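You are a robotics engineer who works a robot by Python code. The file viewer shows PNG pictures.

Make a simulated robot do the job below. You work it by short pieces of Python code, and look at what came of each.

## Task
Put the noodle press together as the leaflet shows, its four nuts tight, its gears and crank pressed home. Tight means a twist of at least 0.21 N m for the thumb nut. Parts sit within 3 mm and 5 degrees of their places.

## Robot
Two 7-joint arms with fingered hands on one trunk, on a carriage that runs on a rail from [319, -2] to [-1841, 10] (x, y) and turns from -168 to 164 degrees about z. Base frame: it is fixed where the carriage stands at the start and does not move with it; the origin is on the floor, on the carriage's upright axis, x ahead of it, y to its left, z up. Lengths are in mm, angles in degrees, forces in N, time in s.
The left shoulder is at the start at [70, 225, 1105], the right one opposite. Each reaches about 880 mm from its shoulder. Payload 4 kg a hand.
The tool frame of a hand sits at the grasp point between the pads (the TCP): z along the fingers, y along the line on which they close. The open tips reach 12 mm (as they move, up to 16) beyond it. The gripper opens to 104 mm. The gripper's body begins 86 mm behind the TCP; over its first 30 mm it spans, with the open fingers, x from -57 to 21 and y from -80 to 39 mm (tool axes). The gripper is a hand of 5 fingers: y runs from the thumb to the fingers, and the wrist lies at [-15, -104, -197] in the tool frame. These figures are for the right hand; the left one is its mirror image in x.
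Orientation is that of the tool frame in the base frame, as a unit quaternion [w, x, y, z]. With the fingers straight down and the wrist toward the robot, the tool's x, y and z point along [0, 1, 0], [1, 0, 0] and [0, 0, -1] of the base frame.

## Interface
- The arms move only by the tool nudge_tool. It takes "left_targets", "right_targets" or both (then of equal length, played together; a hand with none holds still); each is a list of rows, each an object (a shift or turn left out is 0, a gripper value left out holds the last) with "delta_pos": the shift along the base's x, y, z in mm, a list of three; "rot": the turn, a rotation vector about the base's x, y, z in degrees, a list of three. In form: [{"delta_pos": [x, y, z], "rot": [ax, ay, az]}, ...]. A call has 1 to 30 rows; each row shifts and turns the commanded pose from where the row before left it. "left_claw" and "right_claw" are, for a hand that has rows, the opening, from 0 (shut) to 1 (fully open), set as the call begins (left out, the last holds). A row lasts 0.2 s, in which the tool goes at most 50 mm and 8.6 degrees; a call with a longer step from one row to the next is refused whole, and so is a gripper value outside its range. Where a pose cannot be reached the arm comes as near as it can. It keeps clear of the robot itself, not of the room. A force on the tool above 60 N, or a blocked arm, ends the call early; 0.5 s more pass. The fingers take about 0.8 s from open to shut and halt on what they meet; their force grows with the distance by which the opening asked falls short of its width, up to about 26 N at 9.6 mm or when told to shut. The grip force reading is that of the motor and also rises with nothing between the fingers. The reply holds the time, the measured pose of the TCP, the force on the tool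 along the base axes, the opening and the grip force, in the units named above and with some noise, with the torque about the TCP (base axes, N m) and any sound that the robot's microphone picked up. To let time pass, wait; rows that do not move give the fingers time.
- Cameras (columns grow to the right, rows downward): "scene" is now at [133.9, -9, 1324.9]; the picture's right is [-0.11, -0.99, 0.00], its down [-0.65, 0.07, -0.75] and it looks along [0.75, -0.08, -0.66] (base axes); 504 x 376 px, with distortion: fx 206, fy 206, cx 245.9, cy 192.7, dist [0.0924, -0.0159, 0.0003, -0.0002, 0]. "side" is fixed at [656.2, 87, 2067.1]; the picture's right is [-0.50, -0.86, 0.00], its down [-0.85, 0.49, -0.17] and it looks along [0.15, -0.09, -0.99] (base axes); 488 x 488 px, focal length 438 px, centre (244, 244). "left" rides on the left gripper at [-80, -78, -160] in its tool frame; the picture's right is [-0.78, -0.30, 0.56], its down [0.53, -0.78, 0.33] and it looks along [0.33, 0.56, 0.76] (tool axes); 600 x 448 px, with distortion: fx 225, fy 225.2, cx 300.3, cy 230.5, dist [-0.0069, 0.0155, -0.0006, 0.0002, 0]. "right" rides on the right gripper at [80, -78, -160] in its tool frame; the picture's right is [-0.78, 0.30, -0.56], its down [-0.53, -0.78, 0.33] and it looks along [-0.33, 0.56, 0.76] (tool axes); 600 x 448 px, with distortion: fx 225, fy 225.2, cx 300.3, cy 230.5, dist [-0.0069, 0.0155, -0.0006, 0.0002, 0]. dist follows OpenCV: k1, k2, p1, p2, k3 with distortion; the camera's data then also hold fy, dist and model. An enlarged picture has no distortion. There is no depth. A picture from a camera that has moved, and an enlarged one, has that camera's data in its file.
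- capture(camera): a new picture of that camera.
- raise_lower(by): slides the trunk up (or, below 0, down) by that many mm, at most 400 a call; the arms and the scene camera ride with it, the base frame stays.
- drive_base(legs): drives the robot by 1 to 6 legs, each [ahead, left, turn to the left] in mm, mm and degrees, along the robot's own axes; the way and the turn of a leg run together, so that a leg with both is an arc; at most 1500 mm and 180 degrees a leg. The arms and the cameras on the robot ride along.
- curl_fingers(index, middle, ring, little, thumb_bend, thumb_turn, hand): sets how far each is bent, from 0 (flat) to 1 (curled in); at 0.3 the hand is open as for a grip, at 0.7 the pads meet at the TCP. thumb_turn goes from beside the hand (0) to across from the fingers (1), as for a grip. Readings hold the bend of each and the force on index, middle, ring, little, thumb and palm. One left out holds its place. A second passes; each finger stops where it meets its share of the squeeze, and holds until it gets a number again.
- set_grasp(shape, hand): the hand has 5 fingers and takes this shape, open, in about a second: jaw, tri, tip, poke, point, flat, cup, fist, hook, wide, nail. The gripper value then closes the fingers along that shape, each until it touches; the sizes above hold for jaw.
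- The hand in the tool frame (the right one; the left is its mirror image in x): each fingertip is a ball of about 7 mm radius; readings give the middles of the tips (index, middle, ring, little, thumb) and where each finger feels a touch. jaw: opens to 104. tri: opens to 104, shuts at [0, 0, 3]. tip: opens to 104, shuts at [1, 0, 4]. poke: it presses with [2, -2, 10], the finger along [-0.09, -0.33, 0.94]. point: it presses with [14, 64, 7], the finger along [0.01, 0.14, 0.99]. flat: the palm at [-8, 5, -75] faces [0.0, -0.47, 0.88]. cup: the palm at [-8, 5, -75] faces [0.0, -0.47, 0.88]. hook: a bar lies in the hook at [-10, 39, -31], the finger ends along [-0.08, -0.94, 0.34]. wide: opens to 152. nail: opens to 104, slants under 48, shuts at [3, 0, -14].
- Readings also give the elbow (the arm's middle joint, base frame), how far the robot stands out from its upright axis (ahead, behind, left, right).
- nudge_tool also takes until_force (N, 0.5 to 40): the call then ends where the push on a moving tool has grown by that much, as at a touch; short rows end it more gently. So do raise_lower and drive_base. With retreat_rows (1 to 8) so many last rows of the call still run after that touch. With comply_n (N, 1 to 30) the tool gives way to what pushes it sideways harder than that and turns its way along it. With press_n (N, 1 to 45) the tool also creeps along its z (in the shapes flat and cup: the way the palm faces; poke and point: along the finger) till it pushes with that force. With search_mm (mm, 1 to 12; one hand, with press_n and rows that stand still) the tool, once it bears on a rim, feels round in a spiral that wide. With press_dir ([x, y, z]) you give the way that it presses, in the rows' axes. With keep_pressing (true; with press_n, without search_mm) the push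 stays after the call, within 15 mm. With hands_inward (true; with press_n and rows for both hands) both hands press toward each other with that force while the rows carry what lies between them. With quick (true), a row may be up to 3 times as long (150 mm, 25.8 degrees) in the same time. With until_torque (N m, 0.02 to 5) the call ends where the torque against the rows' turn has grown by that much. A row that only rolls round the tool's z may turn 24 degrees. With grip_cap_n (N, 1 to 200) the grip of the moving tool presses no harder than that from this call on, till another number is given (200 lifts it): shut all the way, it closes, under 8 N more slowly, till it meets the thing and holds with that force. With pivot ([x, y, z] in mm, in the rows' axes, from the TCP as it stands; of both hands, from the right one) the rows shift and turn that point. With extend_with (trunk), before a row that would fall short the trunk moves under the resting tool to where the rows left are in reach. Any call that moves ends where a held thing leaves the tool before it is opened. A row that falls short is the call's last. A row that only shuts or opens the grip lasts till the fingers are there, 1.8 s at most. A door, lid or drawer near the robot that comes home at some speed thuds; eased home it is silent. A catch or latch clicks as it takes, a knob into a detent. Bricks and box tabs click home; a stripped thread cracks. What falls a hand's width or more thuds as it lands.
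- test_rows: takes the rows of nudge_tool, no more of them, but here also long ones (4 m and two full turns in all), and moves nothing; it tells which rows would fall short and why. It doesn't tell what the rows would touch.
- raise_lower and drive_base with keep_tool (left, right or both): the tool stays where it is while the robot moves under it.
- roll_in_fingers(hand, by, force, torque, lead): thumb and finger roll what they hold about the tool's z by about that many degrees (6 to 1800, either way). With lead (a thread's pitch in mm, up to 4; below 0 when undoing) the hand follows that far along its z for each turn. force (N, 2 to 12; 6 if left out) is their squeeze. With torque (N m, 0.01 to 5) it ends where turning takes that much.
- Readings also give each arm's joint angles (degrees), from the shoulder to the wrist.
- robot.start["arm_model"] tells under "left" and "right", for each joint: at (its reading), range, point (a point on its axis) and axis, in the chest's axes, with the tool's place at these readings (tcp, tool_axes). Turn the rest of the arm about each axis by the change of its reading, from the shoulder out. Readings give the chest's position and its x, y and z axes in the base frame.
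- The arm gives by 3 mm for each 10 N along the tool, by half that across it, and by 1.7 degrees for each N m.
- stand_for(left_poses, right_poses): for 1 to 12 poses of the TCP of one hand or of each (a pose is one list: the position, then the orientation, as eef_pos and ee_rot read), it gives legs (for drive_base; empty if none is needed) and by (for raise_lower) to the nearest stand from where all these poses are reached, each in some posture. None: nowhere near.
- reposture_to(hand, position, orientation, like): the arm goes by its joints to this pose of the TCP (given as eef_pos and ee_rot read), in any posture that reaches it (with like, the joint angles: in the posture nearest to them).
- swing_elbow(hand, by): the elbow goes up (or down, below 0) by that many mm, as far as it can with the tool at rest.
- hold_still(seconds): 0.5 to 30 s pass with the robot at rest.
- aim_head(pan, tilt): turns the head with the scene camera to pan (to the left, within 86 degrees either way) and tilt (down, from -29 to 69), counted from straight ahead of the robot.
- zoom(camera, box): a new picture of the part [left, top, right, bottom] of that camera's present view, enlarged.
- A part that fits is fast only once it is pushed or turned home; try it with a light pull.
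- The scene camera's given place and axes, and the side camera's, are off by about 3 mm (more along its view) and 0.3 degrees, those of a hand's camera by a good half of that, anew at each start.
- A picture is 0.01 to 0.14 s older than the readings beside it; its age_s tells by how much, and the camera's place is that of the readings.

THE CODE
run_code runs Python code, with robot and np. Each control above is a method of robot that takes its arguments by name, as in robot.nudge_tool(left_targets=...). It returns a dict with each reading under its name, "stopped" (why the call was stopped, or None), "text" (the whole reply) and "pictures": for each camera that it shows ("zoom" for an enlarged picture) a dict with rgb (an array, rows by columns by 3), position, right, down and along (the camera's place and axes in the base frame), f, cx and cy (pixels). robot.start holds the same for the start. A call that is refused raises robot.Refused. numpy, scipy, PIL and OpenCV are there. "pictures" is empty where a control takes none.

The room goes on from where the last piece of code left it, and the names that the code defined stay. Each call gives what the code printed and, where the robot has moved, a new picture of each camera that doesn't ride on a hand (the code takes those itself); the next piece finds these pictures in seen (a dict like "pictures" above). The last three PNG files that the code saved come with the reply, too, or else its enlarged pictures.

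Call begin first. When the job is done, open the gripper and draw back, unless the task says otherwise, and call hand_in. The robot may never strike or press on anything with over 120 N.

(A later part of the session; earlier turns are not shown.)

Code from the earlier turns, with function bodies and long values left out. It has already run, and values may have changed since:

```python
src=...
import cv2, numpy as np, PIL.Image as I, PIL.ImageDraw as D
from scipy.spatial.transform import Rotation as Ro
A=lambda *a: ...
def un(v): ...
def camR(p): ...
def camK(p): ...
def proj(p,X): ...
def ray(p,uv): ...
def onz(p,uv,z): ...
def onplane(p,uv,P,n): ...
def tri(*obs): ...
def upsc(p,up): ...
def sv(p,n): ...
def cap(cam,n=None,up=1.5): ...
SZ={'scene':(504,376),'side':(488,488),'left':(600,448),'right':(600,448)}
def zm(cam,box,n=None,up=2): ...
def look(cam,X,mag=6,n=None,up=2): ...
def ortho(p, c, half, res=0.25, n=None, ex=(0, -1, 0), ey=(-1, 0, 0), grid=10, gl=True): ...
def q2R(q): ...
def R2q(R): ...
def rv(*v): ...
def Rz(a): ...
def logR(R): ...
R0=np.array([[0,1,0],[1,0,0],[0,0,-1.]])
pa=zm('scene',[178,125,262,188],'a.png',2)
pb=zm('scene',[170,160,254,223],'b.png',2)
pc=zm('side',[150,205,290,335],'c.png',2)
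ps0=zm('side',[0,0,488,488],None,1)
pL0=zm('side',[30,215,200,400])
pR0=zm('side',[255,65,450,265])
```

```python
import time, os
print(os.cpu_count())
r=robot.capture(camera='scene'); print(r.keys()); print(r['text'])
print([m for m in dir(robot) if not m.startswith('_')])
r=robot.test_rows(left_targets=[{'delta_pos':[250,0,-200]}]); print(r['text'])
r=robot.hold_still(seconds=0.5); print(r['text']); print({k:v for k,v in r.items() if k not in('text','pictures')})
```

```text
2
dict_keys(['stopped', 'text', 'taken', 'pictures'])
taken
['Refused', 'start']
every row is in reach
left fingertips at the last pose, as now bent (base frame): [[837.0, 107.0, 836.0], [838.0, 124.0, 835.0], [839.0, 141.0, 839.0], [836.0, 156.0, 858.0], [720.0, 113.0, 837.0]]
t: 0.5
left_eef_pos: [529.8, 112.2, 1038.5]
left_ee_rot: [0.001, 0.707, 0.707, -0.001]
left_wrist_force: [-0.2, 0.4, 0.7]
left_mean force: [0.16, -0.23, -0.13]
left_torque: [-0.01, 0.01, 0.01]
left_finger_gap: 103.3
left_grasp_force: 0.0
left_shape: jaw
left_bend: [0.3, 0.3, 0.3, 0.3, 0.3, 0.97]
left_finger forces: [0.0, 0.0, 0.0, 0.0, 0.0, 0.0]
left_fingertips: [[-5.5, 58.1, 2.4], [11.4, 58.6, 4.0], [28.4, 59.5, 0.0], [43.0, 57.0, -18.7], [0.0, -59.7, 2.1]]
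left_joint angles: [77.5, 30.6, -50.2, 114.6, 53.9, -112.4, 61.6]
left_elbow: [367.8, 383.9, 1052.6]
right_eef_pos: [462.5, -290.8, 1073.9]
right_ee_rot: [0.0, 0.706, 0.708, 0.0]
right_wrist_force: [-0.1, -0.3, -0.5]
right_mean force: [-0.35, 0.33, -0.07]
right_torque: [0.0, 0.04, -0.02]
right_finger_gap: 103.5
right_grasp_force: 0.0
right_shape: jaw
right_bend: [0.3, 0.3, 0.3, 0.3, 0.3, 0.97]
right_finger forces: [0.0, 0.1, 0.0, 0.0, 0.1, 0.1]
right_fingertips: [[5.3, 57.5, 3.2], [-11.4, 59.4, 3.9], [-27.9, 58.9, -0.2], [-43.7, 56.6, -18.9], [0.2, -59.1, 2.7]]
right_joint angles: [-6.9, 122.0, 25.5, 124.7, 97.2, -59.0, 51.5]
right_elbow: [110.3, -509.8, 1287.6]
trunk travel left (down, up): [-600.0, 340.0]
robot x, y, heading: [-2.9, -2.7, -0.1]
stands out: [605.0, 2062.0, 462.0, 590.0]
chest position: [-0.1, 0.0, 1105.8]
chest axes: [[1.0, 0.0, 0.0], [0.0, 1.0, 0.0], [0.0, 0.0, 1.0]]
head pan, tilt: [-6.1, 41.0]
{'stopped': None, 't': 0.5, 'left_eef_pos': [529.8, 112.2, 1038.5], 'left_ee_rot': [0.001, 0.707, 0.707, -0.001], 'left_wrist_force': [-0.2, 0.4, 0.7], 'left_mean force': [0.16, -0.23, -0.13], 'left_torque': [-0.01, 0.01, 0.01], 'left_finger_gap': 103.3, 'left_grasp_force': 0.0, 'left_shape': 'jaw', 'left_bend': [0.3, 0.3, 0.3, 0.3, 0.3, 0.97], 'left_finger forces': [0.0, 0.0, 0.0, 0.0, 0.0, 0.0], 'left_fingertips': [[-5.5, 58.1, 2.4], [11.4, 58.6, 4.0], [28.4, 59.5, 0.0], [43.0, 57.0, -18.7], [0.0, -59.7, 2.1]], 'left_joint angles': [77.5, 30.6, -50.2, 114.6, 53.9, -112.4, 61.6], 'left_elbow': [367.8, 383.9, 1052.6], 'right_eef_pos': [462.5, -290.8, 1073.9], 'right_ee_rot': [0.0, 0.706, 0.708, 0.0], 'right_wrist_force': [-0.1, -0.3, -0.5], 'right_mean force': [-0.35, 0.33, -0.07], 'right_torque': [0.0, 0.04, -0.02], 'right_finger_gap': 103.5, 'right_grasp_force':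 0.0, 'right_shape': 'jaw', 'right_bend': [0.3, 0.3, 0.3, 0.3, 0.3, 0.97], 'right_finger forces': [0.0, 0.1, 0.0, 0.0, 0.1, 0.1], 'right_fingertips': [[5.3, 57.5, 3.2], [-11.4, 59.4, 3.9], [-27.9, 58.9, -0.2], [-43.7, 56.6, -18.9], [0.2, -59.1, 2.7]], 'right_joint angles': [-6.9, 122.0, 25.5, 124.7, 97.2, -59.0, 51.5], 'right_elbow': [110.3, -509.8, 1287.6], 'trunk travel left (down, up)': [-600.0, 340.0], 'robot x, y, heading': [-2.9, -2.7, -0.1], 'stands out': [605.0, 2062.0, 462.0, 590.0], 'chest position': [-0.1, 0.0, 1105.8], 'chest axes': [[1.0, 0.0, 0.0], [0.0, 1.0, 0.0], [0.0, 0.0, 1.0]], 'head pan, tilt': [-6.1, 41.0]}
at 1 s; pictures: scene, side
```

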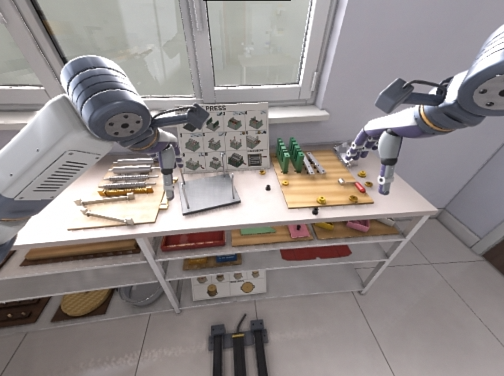

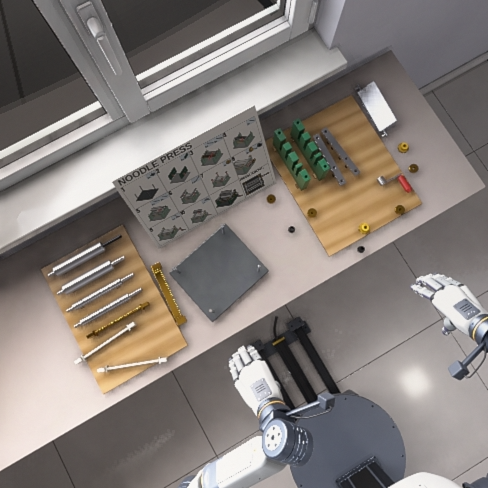

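```python
src2=r'''
S=globals().get('S',None) or {k:v for k,v in robot.start.items()}
def upd(r):
    S.update({k:v for k,v in r.items() if k not in('pictures',)}); return r
def P(h): return A(S[h+'_eef_pos'])
def Q(h): return q2R(S[h+'_ee_rot'])
def F(h): return A(S[h+'_wrist_force'])
def tips(h): return P(h)+A(S[h+'_fingertips'])@Q(h).T
def extra(r):
    import re
    L=[l for l in r['text'].split('\n') if not re.match(r'^(t:|left_|right_|trunk travel|robot x|stands out|chest |head pan)',l)]
    return ' | '.join(L)
def st(h,r=None,tag=''):
    e=extra(r) if r is not None else ''
    mf=r.get(h+'_mean force') if r is not None else None
    print(tag,h[0],'p',P(h),'rot',logR(Q(h)@R0.T),'F',F(h) if mf is None else ('mean',mf),'T',S[h+'_torque'],'gap',S[h+'_finger_gap'],'ff',S[h+'_finger forces'], ('STOP '+str(r['stopped']) if r is not None and r['stopped'] else ''),e)
def mkrows(p0,R0_,p1,R1,step=40,astep=7.5,n=None):
    d=A(p1)-A(p0); w=logR(R1@R0_.T)
    if n is None: n=int(max(1,np.ceil(np.linalg.norm(d)/step),np.ceil(np.linalg.norm(w)/astep)))
    return [{'delta_pos':(d/n).tolist(),'rot':(w/n).tolist()} for i in range(n)]
def nud(h,rows,claw=None,**k):
    a={h+'_targets':rows}
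    if claw is not None: a[h+'_claw']=float(claw)
    return upd(robot.nudge_tool(**a,**k))
def test(h,p,R=None):
    R=Q(h) if R is None else R
    r=robot.test_rows(**{h+'_targets':mkrows(P(h),Q(h),p,R,n=1)}); return r['text']
def go(h,p=None,R=None,step=40,astep=7.5,claw=None,fix=0,v=True,**k):
    p=P(h) if p is None else A(p); R=Q(h) if R is None else R
    rows=mkrows(P(h),Q(h),p,R,step,astep)
    while rows:
        r=nud(h,rows[:30],claw,**k); rows=rows[30:]
        if r['stopped']: break
    for i in range(fix):
        if r['stopped']: break
        e=np.linalg.norm(P(h)-p); ea=np.linalg.norm(logR(R@Q(h).T))
        if (e<0.3 and ea<0.2) or e>8: break
        r=nud(h,mkrows(P(h),Q(h),p,R,n=1)+[{}])
    if v: st(h,r,'go err %.1f/%.1f'%(np.linalg.norm(P(h)-p),np.linalg.norm(logR(R@Q(h).T))))
    return r
def rel(h,d,w=(0,0,0),step=40,astep=7.5,claw=None,v=True,still=0,**k):
    r=nud(h,mkrows(A(0,0,0),np.eye(3),d,rv(w),step,astep)+[{}]*still,claw,**k)
    if v: st(h,r,'rel')
    return r
def grip(h,c,n=2,v=True,**k):
    r=nud(h,[{}]*n,c,**k)
    if v: st(h,r,'grip')
    return r
def hold(t=0.5): return upd(robot.hold_still(seconds=t))
def shape(h,s): r=upd(robot.set_grasp(shape=s,hand=h)); st(h,r,s); return r
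def head(X):
    # aim the head at X
    x,y,hd=S['robot x, y, heading']; c=A(S['chest position'])+A(60,0,230)@Rz(hd).T
    d=(A(X)-c)@Rz(hd)
    return upd(robot.aim_head(pan=float(np.clip(np.degrees(np.arctan2(d[1],d[0])),-85,85)),tilt=float(np.clip(np.degrees(np.arctan2(-d[2],np.hypot(d[0],d[1]))),-28,68))))
AM=robot.start['arm_model']
def fk(h,q,chest=None,full=False):
    m=AM[h]; R=np.eye(3); t=np.zeros(3); pts=[]; ax=[]
    for i in range(7):
        a=un(m['axis'][i]); pt=A(m['point'][i]); pts.append(R@pt+t); ax.append(R@a)
        Ri=rv(a*(q[i]-m['at'][i])); t=R@(pt-Ri@pt)+t; R=R@Ri
    p=R@A(m['tcp'])+t; Rt=R@A(m['tool_axes']).T
    c,C=(A(S['chest position']),A(S['chest axes']).T) if chest is None else chest
    if full: return c+C@p,C@Rt,c+np.array(pts)@C.T,np.array(ax)@C.T
    return c+C@p,C@Rt
def ik1(h,p,R,q0,chest=None,it=80,mg=4):
    rg=A(AM[h]['range']); q=np.clip(A(q0),rg[:,0]+mg,rg[:,1]-mg)
    for i in range(it):
        pp,RR,pts,ax=fk(h,q,chest,True)
        e=np.r_[(p-pp)/200,np.radians(logR(R@RR.T))]
        if np.linalg.norm(e)<2e-3: return q,True
        J=np.r_[np.cross(ax,pp-pts).T/200,ax.T]
        for k in range(3):
            dq=J.T@np.linalg.solve(J@J.T+0.003*np.eye(6),e)
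            bad=((q<=rg[:,0]+mg+1e-6)&(dq<0))|((q>=rg[:,1]-mg-1e-6)&(dq>0))
            if not bad.any(): break
            J[:,bad]=0
        s=np.abs(dq).max(); dq*=min(1,0.4/max(s,1e-9))
        q=np.clip(q+np.degrees(dq),rg[:,0]+mg,rg[:,1]-mg)
    return q,False
def iks(h,p,R,chest=None,n=14,seed=0):
    rg=A(AM[h]['range']); g=np.random.default_rng(seed); out=[]
    for i in range(n):
        q0=A(S[h+'_joint angles']) if i==0 else rg[:,0]+(rg[:,1]-rg[:,0])*g.uniform(.1,.9,7)
        q,ok=ik1(h,A(p),R,q0,chest,50)
        if ok: out.append((float(np.minimum(q-rg[:,0],rg[:,1]-q).min()),q,fk(h,q,chest,True)[2][3]))
    return sorted(out,key=lambda o:-o[0])
'''
open('lib2.py','w').write(src2); exec(src2)
hold()
for h in('left','right'): print(fk(h,S[h+'_joint angles']))
print(test('left',(480,330,1080)))
go('left',(480,330,1080))
r=upd(robot.drive_base(legs=[[230,0,0]])); print(r['text'])
```

```text
(array([ 529.24,  113.51, 1039.01]), array([[-0.,  1., -0.],
       [ 1.,  0.,  0.],
       [ 0., -0., -1.]]))
(array([ 462.06, -290.72, 1074.91]), array([[ 0.,  1., -0.],
       [ 1., -0., -0.],
       [-0., -0., -1.]]))
every row is in reach
left fingertips at the last pose, as now bent (base frame): [[538.0, 325.0, 1077.0], [539.0, 342.0, 1076.0], [540.0, 359.0, 1080.0], [537.0, 374.0, 1099.0], [421.0, 331.0, 1078.0]]
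go err 2.4/0.0 l p [ 480.9  331.  1082. ] rot [-0.16  0.    0.  ] F [-1.4 -0.3 -0.8] T [0.01, 0.02, -0.03] gap 103.7 ff [0.1, 0.1, 0.1, 0.1, 0.1, 0.0]  left joints allow a turn about the tool's z of: [160.0, -140.0]
t: 5.2
left_eef_pos: [708.2, 330.5, 1082.4]
left_ee_rot: [0.001, 0.707, 0.707, -0.001]
left_wrist_force: [-0.2, 0.9, 0.3]
left_torque: [0.02, 0.0, 0.02]
left_finger_gap: 103.7
left_grasp_force: 0.1
left_shape: jaw
left_bend: [0.3, 0.3, 0.3, 0.3, 0.3, 0.97]
left_finger forces: [0.0, 0.0, 0.1, 0.0, 0.1, 0.0]
left_fingertips: [[-5.5, 58.1, 2.4], [11.4, 58.6, 4.0], [28.4, 59.5, 0.0], [43.0, 57.0, -18.7], [0.0, -59.7, 2.1]]
left_joint angles: [84.1, 71.8, -48.8, 118.4, 79.1, -95.7, 41.5]
left_elbow: [417.0, 540.0, 1104.8]
right_eef_pos: [691.0, -291.7, 1074.4]
right_ee_rot: [0.0, 0.706, 0.708, 0.0]
right_wrist_force: [0.0, 0.5, -0.4]
right_torque: [0.0, -0.03, -0.01]
right_finger_gap: 103.5
right_grasp_force: 0.0
right_shape: jaw
right_bend: [0.3, 0.3, 0.3, 0.3, 0.3, 0.97]
right_finger forces: [0.0, 0.1, 0.0, 0.0, 0.0, 0.1]
right_fingertips: [[5.3, 57.5, 3.2], [-11.4, 59.4, 3.9], [-27.9, 58.9, -0.2], [-43.7, 56.6, -18.9], [0.2, -59.1, 2.7]]
right_joint angles: [-6.9, 122.0, 25.7, 124.6, 97.3, -59.1, 51.4]
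right_elbow: [337.4, -509.6, 1284.9]
trunk travel left (down, up): [-599.0, 341.0]
robot x, y, heading: [229.4, -1.1, 0.0]
stands out: [556.0, 2291.0, 619.0, 590.0]
chest position: [228.2, -1.5, 1104.0]
chest axes: [[1.0, 0.0, 0.0005], [0.0, 1.0, -0.0001], [-0.0005, 0.0001, 1.0]]
head pan, tilt: [-6.1, 41.0]
at 5 s; pictures: scene, side
```

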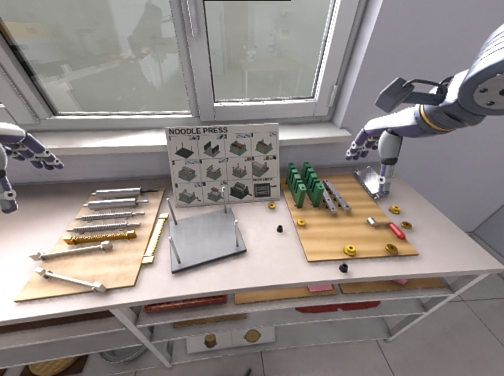

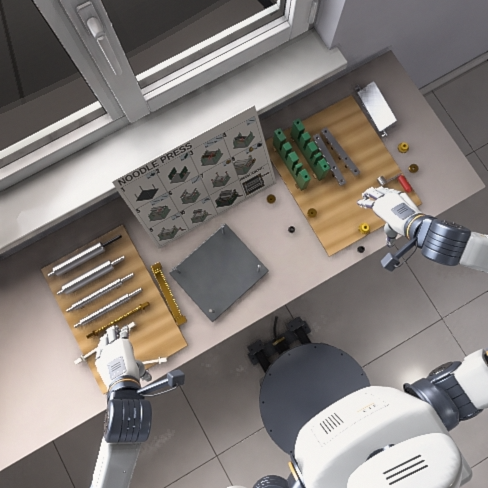

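```python
sL=zm('scene',[10,175,180,302],'a.png',2.5)
sR=zm('scene',[275,150,375,225],'b.png',2.5)
sR2=zm('scene',[330,158,430,233],'c.png',2.5)
```

```text
at 5 s; pictures: a.png, b.png, c.png
```

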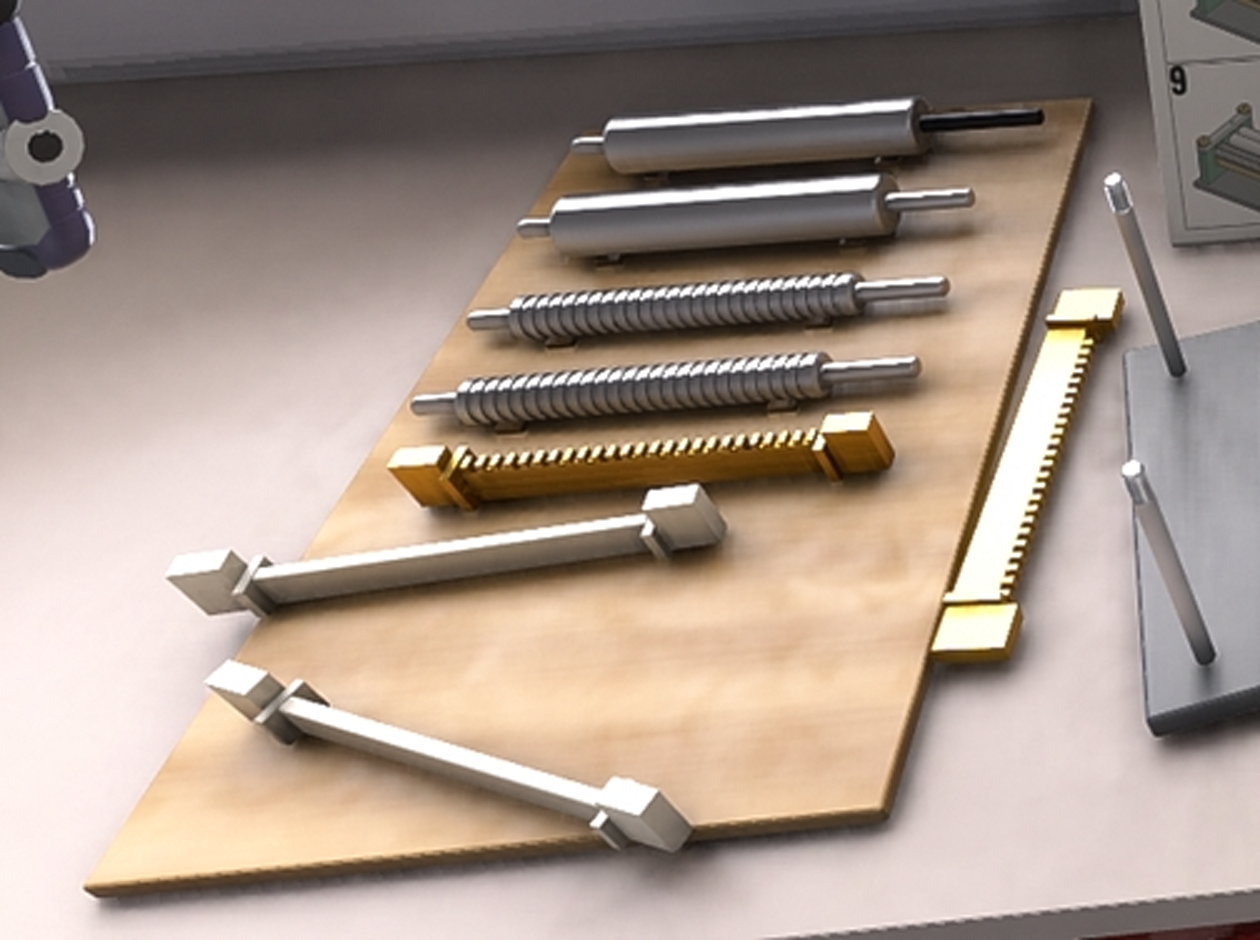

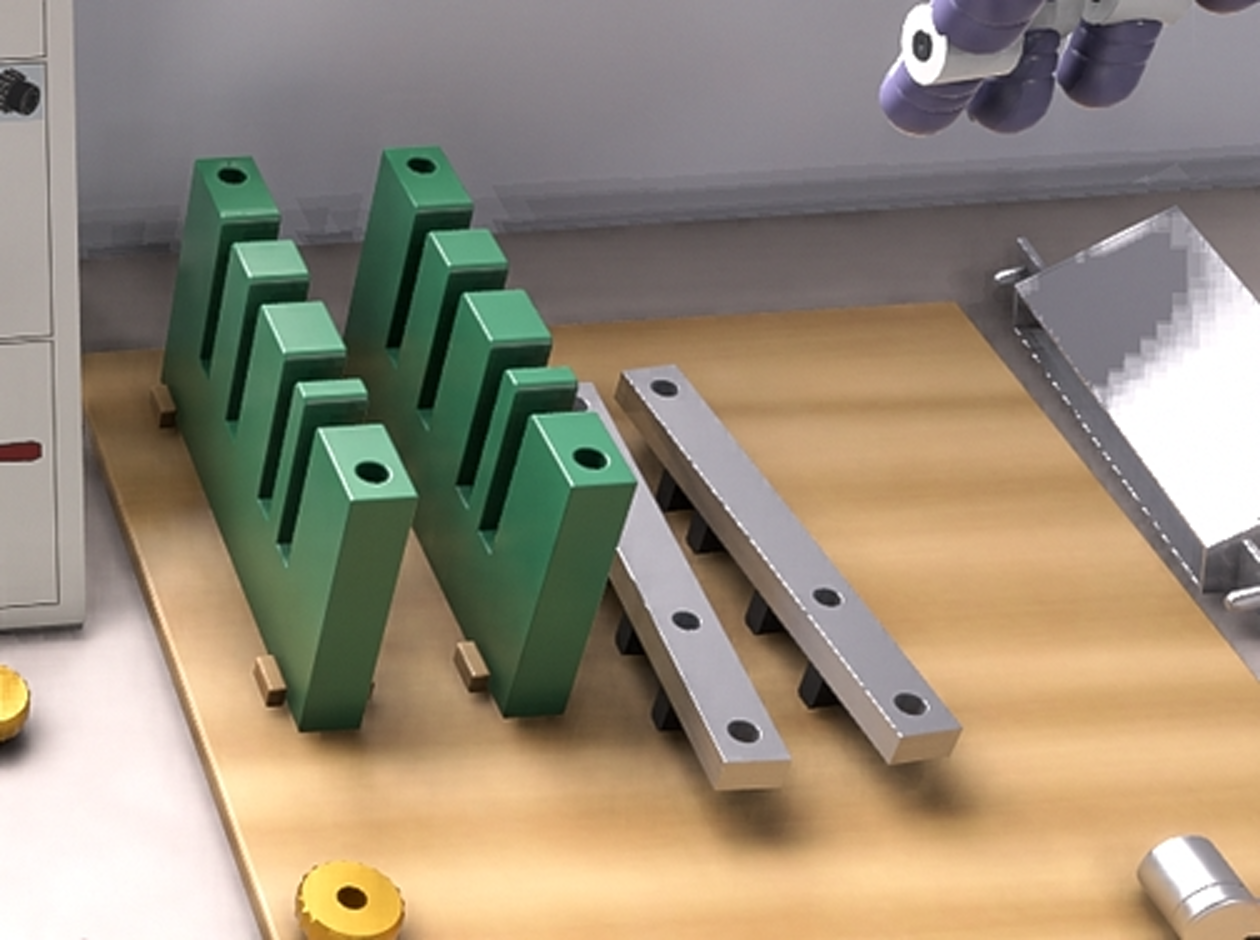

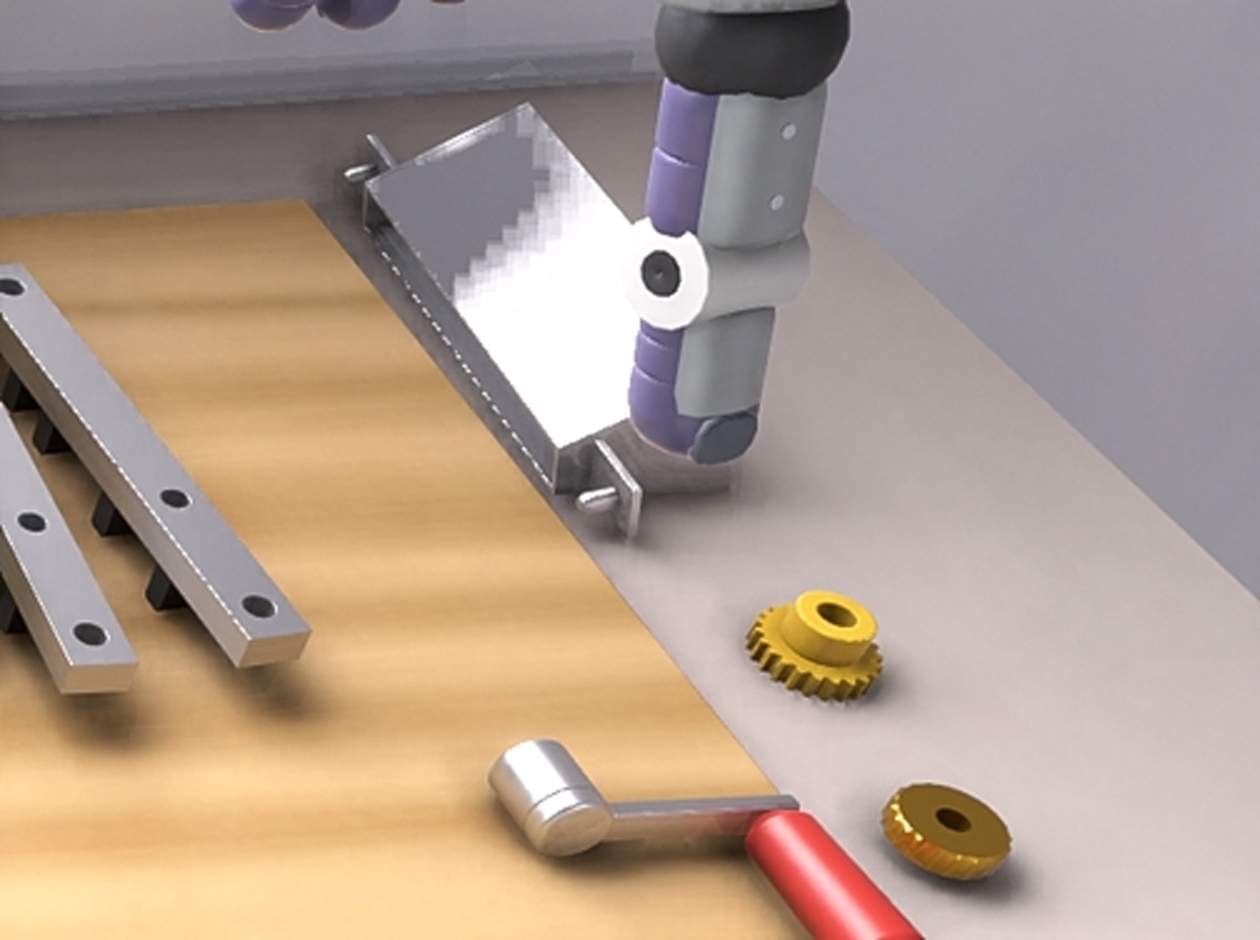

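```python
l1=zm('scene',[166,128,250,191],'a.png',3)
l2=zm('scene',[200,128,284,191],None,3)
l3=zm('scene',[200,146,284,209],'b.png',3)
```

```text
at 5 s; pictures: a.png, b.png
```

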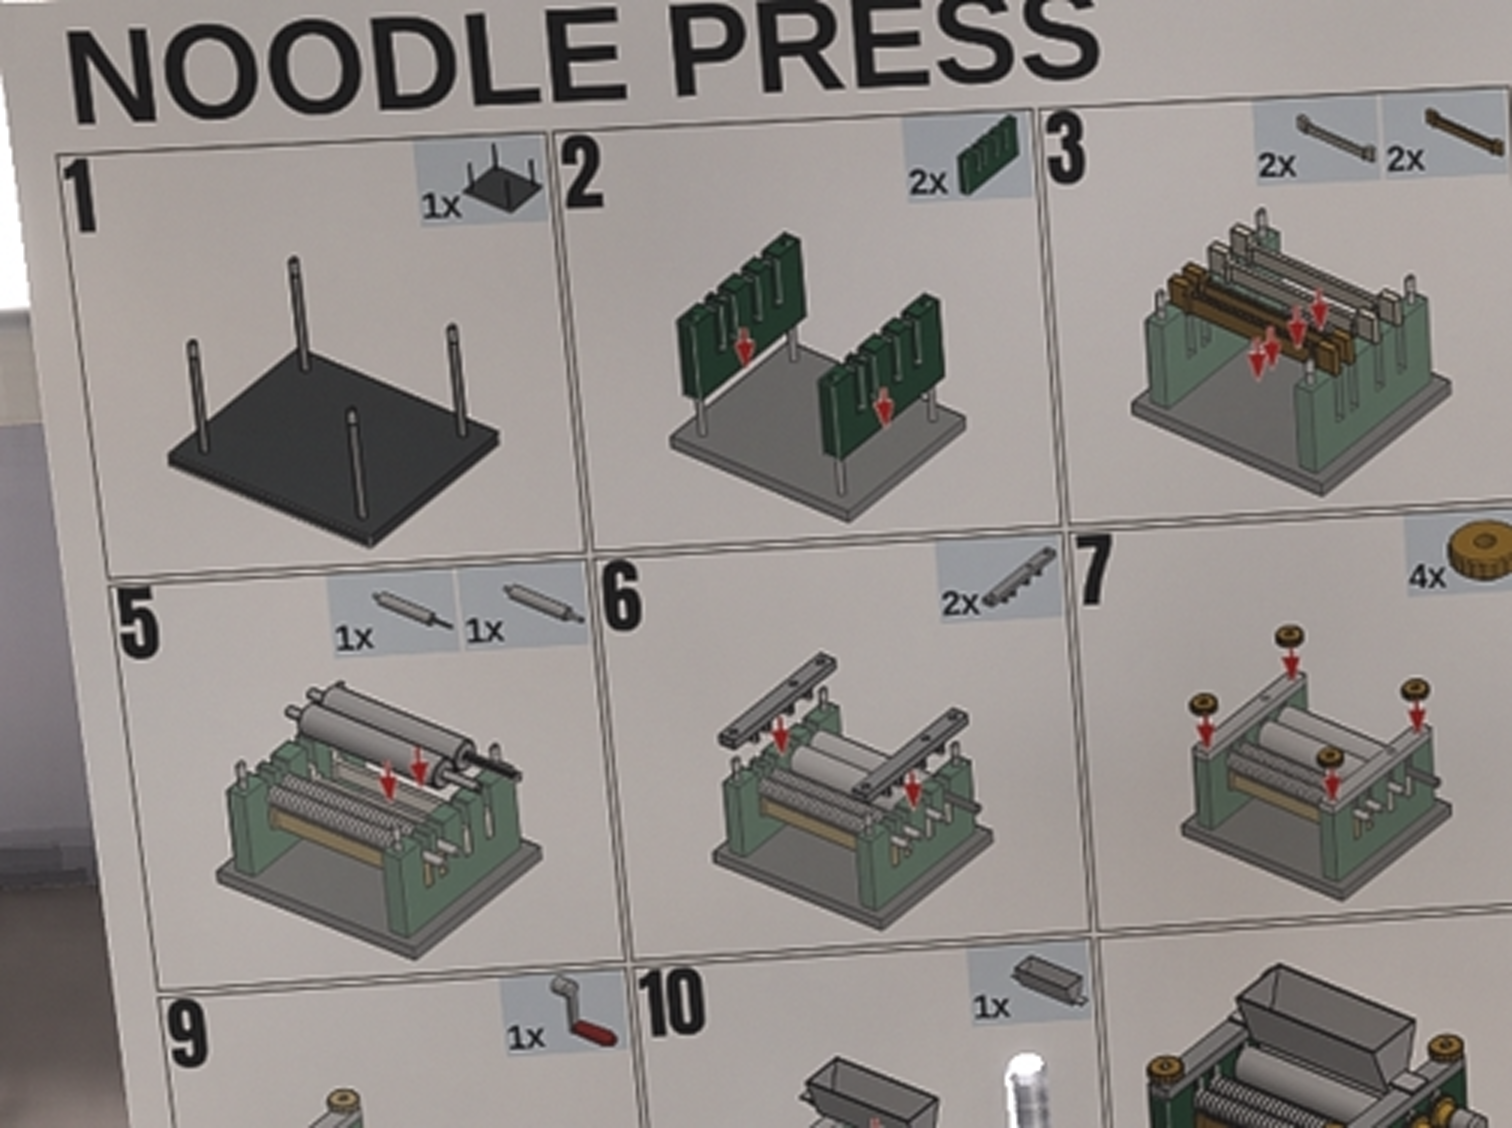

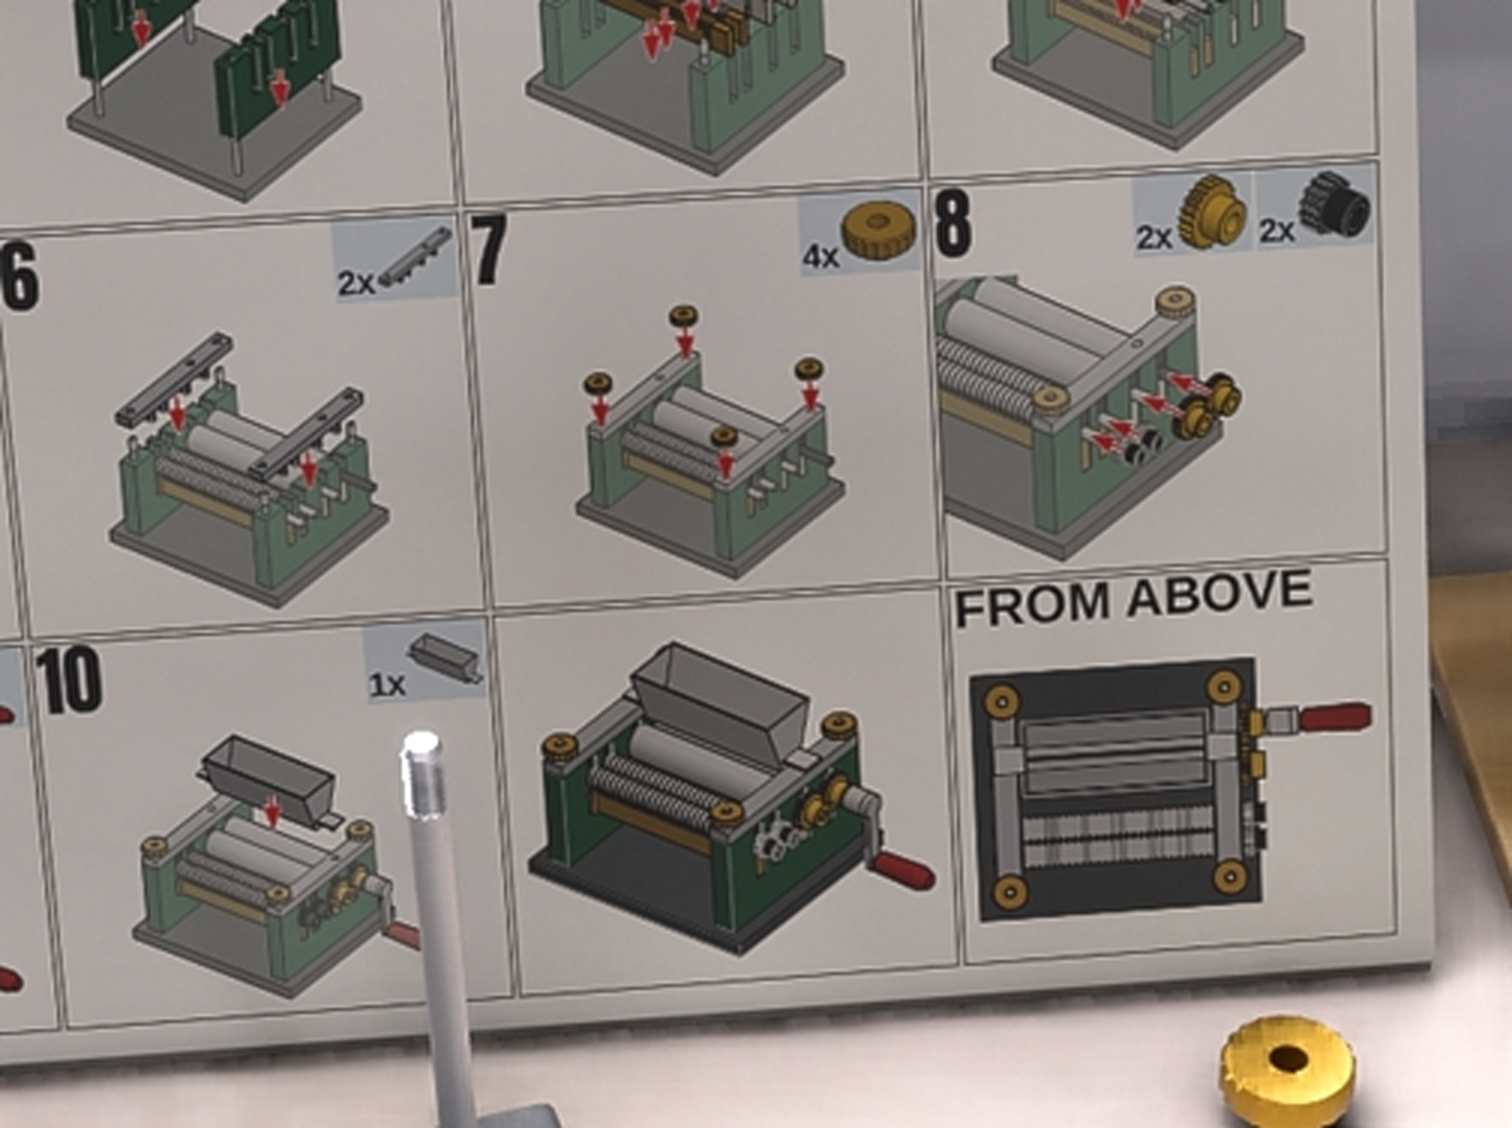

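```python
lf_sc=zm('scene',[150,110,290,215],'a.png',2)
lf_sd=zm('side',[105,90,285,270],'b.png',2)
```

```text
at 5 s; pictures: a.png, b.png
```

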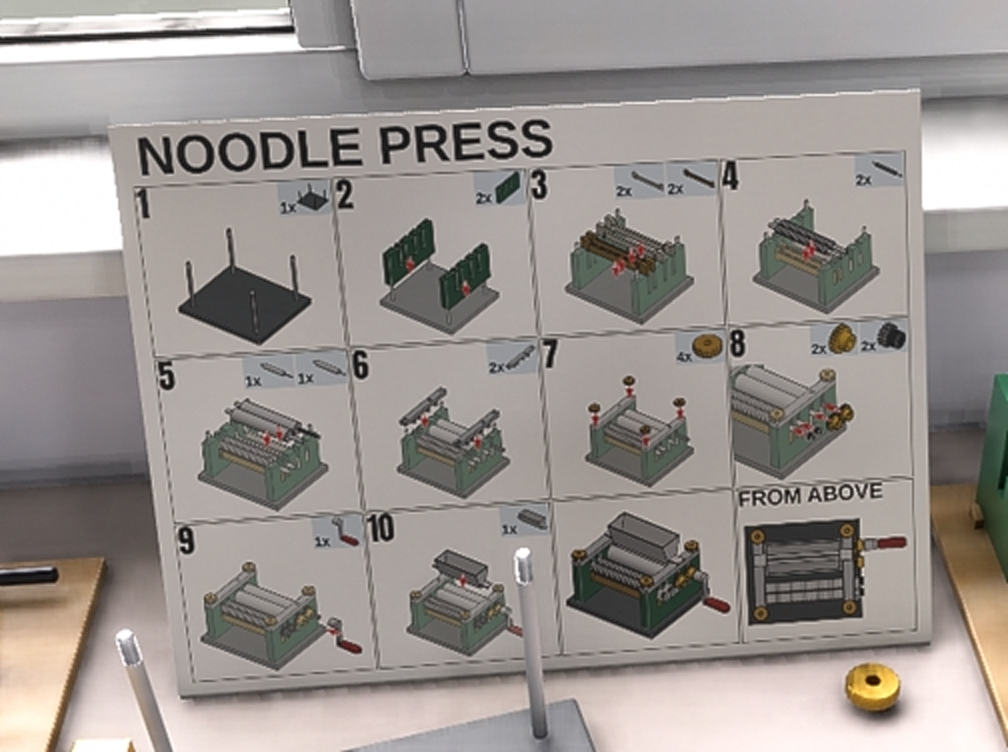

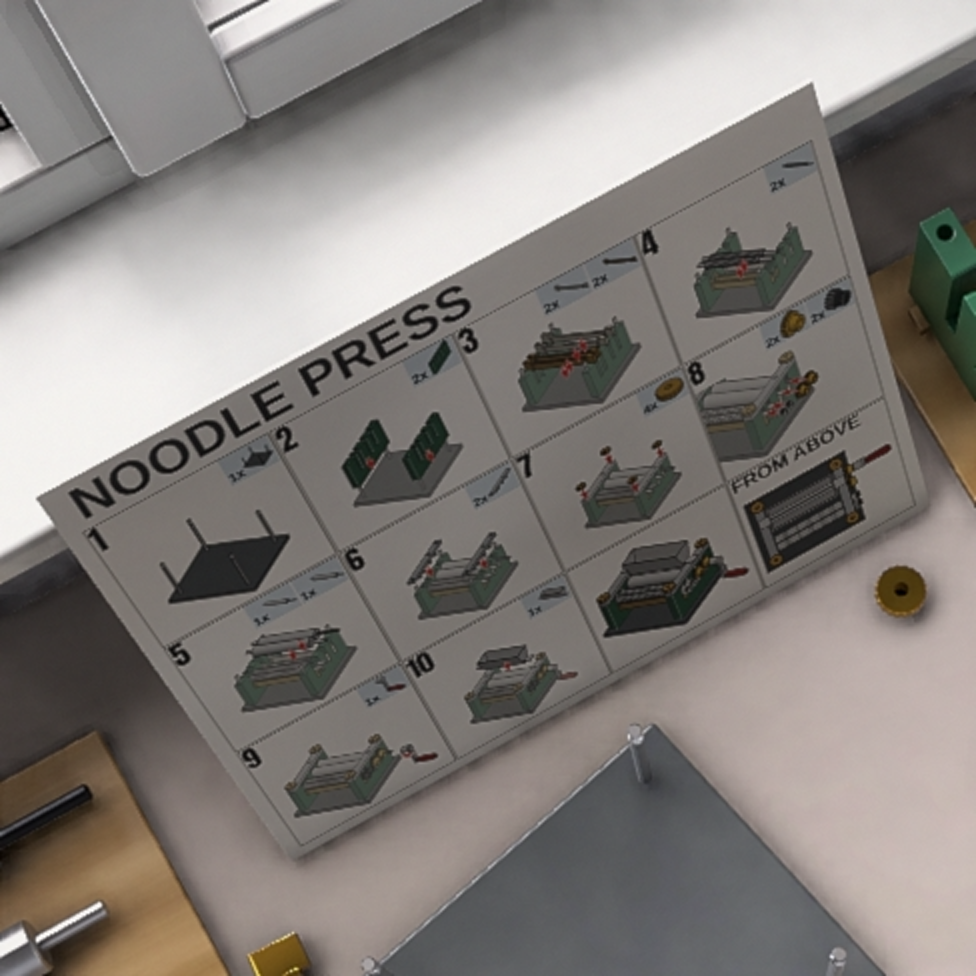

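```python
LC={}
for nm,a,b in [('TL',(108,125),(37,496)),('TR',(920,89),(813,82)),('BL',(182,696),(294,858))]:
    LC[nm],e=tri((lf_sc,a),(lf_sd,b)); print(nm,LC[nm],e)
Lex=un(LC['TR']-LC['TL']); Ley=LC['BL']-LC['TL']; Ley=un(Ley-Lex*(Ley@Lex)); Lc=(LC['TR']+LC['BL'])/2; Ln=np.cross(Lex,Ley)
print(Lc,Lex,Ley,Ln)
def ori(yaw=0,pitch=0,roll=0):
    # pitch>0: fingers tip forward (away from wrist side); roll about the closing line
    return Rz(yaw)@rv(0,-pitch,0)@rv(roll,0,0)@R0
for h,p,R in [('right',(760,-120,1020),ori(30,25)),('right',(740,-50,1030),ori(0,40)),('right',(800,-200,1000),ori(70,20)),('right',(780,-100,1000),ori(40,30,35))]:
    print(test(h,p,R)[:200])
    s=iks(h,p,R); print([(round(o[0]),o[1].round(),o[2].round()) for o in s[:1]])
```

```text
TL [1123.05  203.55 1003.48] [0.97 0.97]
TR [1119.79 -216.19 1004.81] [1.02 1.02]
BL [975.97 203.53 738.13] [0.36 0.36]
[1047.88   -6.33  871.47] [-0.01 -1.    0.  ] [-0.48  0.   -0.87] [ 0.87 -0.01 -0.48]
every row is in reach
right fingertips at the last pose, as now bent (base frame): [[804.0, -88.0, 1042.0], [814.0, -102.0, 1041.0], [821.0, -118.0, 1045.0], [820.0, -136.0, 1061.0], [715.0, -147.0, 9
[(15, array([  62.,   52.,  -47.,  129., -129.,   67., -140.]), array([ 499., -487., 1015.]))]
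right hand would fall short: row 1 (row 1: joint 1, 2 at its end (1 is at the shoulder); short by 24.0 mm and 4.0 degrees; another posture of the arm reaches the last pose; with extend_with the robot 
[(8, array([ 116.,   26., -112.,  136., -152.,   97.,  -64.]), array([ 583., -357., 1237.]))]
every row is in reach
right fingertips at the last pose, as now bent (base frame): [[814.0, -146.0, 1017.0], [830.0, -151.0, 1016.0], [846.0, -158.0, 1020.0], [857.0, -171.0, 1037.0], [781.0, -252.0, 
[(40, array([ 57.,  49., -33.,  94., 104., -75., -37.]), array([ 502., -476.,  993.]))]
right hand would fall short: row 1 (row 1: joint 1, 5 at its end (1 is at the shoulder); short by 21.0 mm and 6.0 degrees; another posture of the arm reaches the last pose; with extend_with the robot 
[(41, array([ 50.,  49., -39., 103., 109., -48.,  -8.]), array([ 487., -474.,  965.]))]
at 5 s; pictures: scene, side
```

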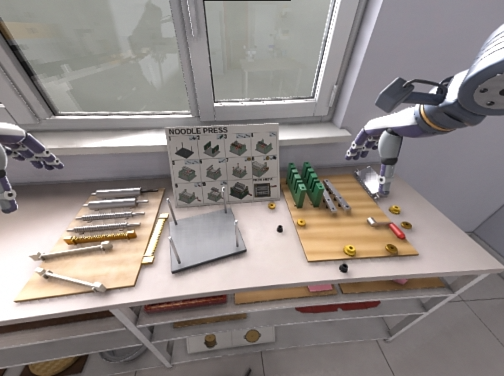

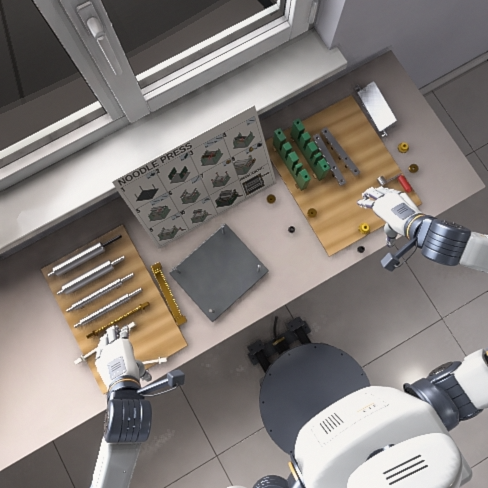

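```python
def repo(h,p,R,like=None):
    k={} if like is None else {'like':[float(x) for x in like]}
    r=upd(robot.reposture_to(hand=h,position=[float(x) for x in p],orientation=R2q(R),**k)); st(h,r,'repo'); print(S[h+'_joint angles'],S[h+'_elbow']); return r
CAL=[]
def leafshot(cam,mag=2.0):
    p=look(cam,Lc,mag,None,1); p['cam']=cam; CAL.append(p); return p
repo('right',(780,-220,1030),ori(60,15),[57,49,-33,94,104,-75,-37])
hold(0.5); p=leafshot('right',1.6); sv(upsc(p,1.5),'a.png')
for pos,R in [((800,-160,1000),ori(50,35)),((820,-100,1000),ori(40,30,30)),((830,-60,980),ori(90,20,30)),((800,-60,960),ori(30,35,0)),((780,-250,1000),ori(90,10,20))]:
    t=test('right',pos,R)
    if t.startswith('every'):
        go('right',pos,R); hold(0.5); p=leafshot('right',1.6)
    else: print(t[:250])
sv(np.vstack([np.hstack([ortho(q,Lc,(215,155),1,None,Lex,Ley,0) for q in (CAL+CAL[-1:]*6)[i:i+3]]) for i in (0,3)]),'b.png')
```

```text
repo r p [ 779.8 -220.4 1029.6] rot [  7.74 -13.52  59.62] F [ 0.2 -0.4  0. ] T [0.02, -0.01, -0.02] gap 103.8 ff [0.1, 0.0, 0.0, 0.0, 0.0, 0.1]  
[66.1, 58.5, -42.1, 102.0, 102.0, -70.4, -21.9] [477.7, -510.1, 1040.8]
go err 0.3/0.2 r p [ 799.7 -160.   999.9] rot [ 15.27 -32.92  48.28] F [-0.2  0.6  0.7] T [-0.01, -0.01, 0.0] gap 103.8 ff [0.1, 0.0, 0.1, 0.1, 0.0, 0.0]  right joints allow a turn about the tool's z of: [160.0, -170.0]
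go err 2.0/0.3 r p [ 821.2 -100.3 1001.6] rot [ 38.89 -17.91  46.05] F [-0.2  0.9 -0.5] T [0.01, 0.02, 0.01] gap 103.8 ff [0.1, 0.1, 0.0, 0.1, 0.0, 0.0]  right joints allow a turn about the tool's z of: [200.0, -150.0]
go err 1.3/0.2 r p [828.8 -59.6 979.9] rot [39.09  8.22 92.14] F [-0.1 -0.3 -0.9] T [-0.04, 0.01, -0.02] gap 103.8 ff [0.0, 0.1, 0.0, 0.1, 0.0, 0.0]  right joints allow a turn about the tool's z of: [170.0, -10.0]
go err 1.6/0.4 r p [801.6 -60.2 959.9] rot [  8.98 -34.09  28.69] F [ 0.8 -1.1 -0.2] T [0.02, 0.0, -0.02] gap 103.8 ff [0.0, 0.0, 0.0, 0.0, 0.0, 0.0]  right joints allow a turn about the tool's z of: [80.0, -230.0]
go err 2.6/0.3 r p [ 777.8 -249.9 1001.3] rot [23.46  7.82 90.84] F [-0.5 -0.3 -0.3] T [-0.02, -0.01, -0.01] gap 103.8 ff [0.0, 0.0, 0.1, 0.0, 0.1, 0.0]  right joints allow a turn about the tool's z of: [210.0, -20.0]
at 21 s; pictures: scene, side, a.png, b.png
```

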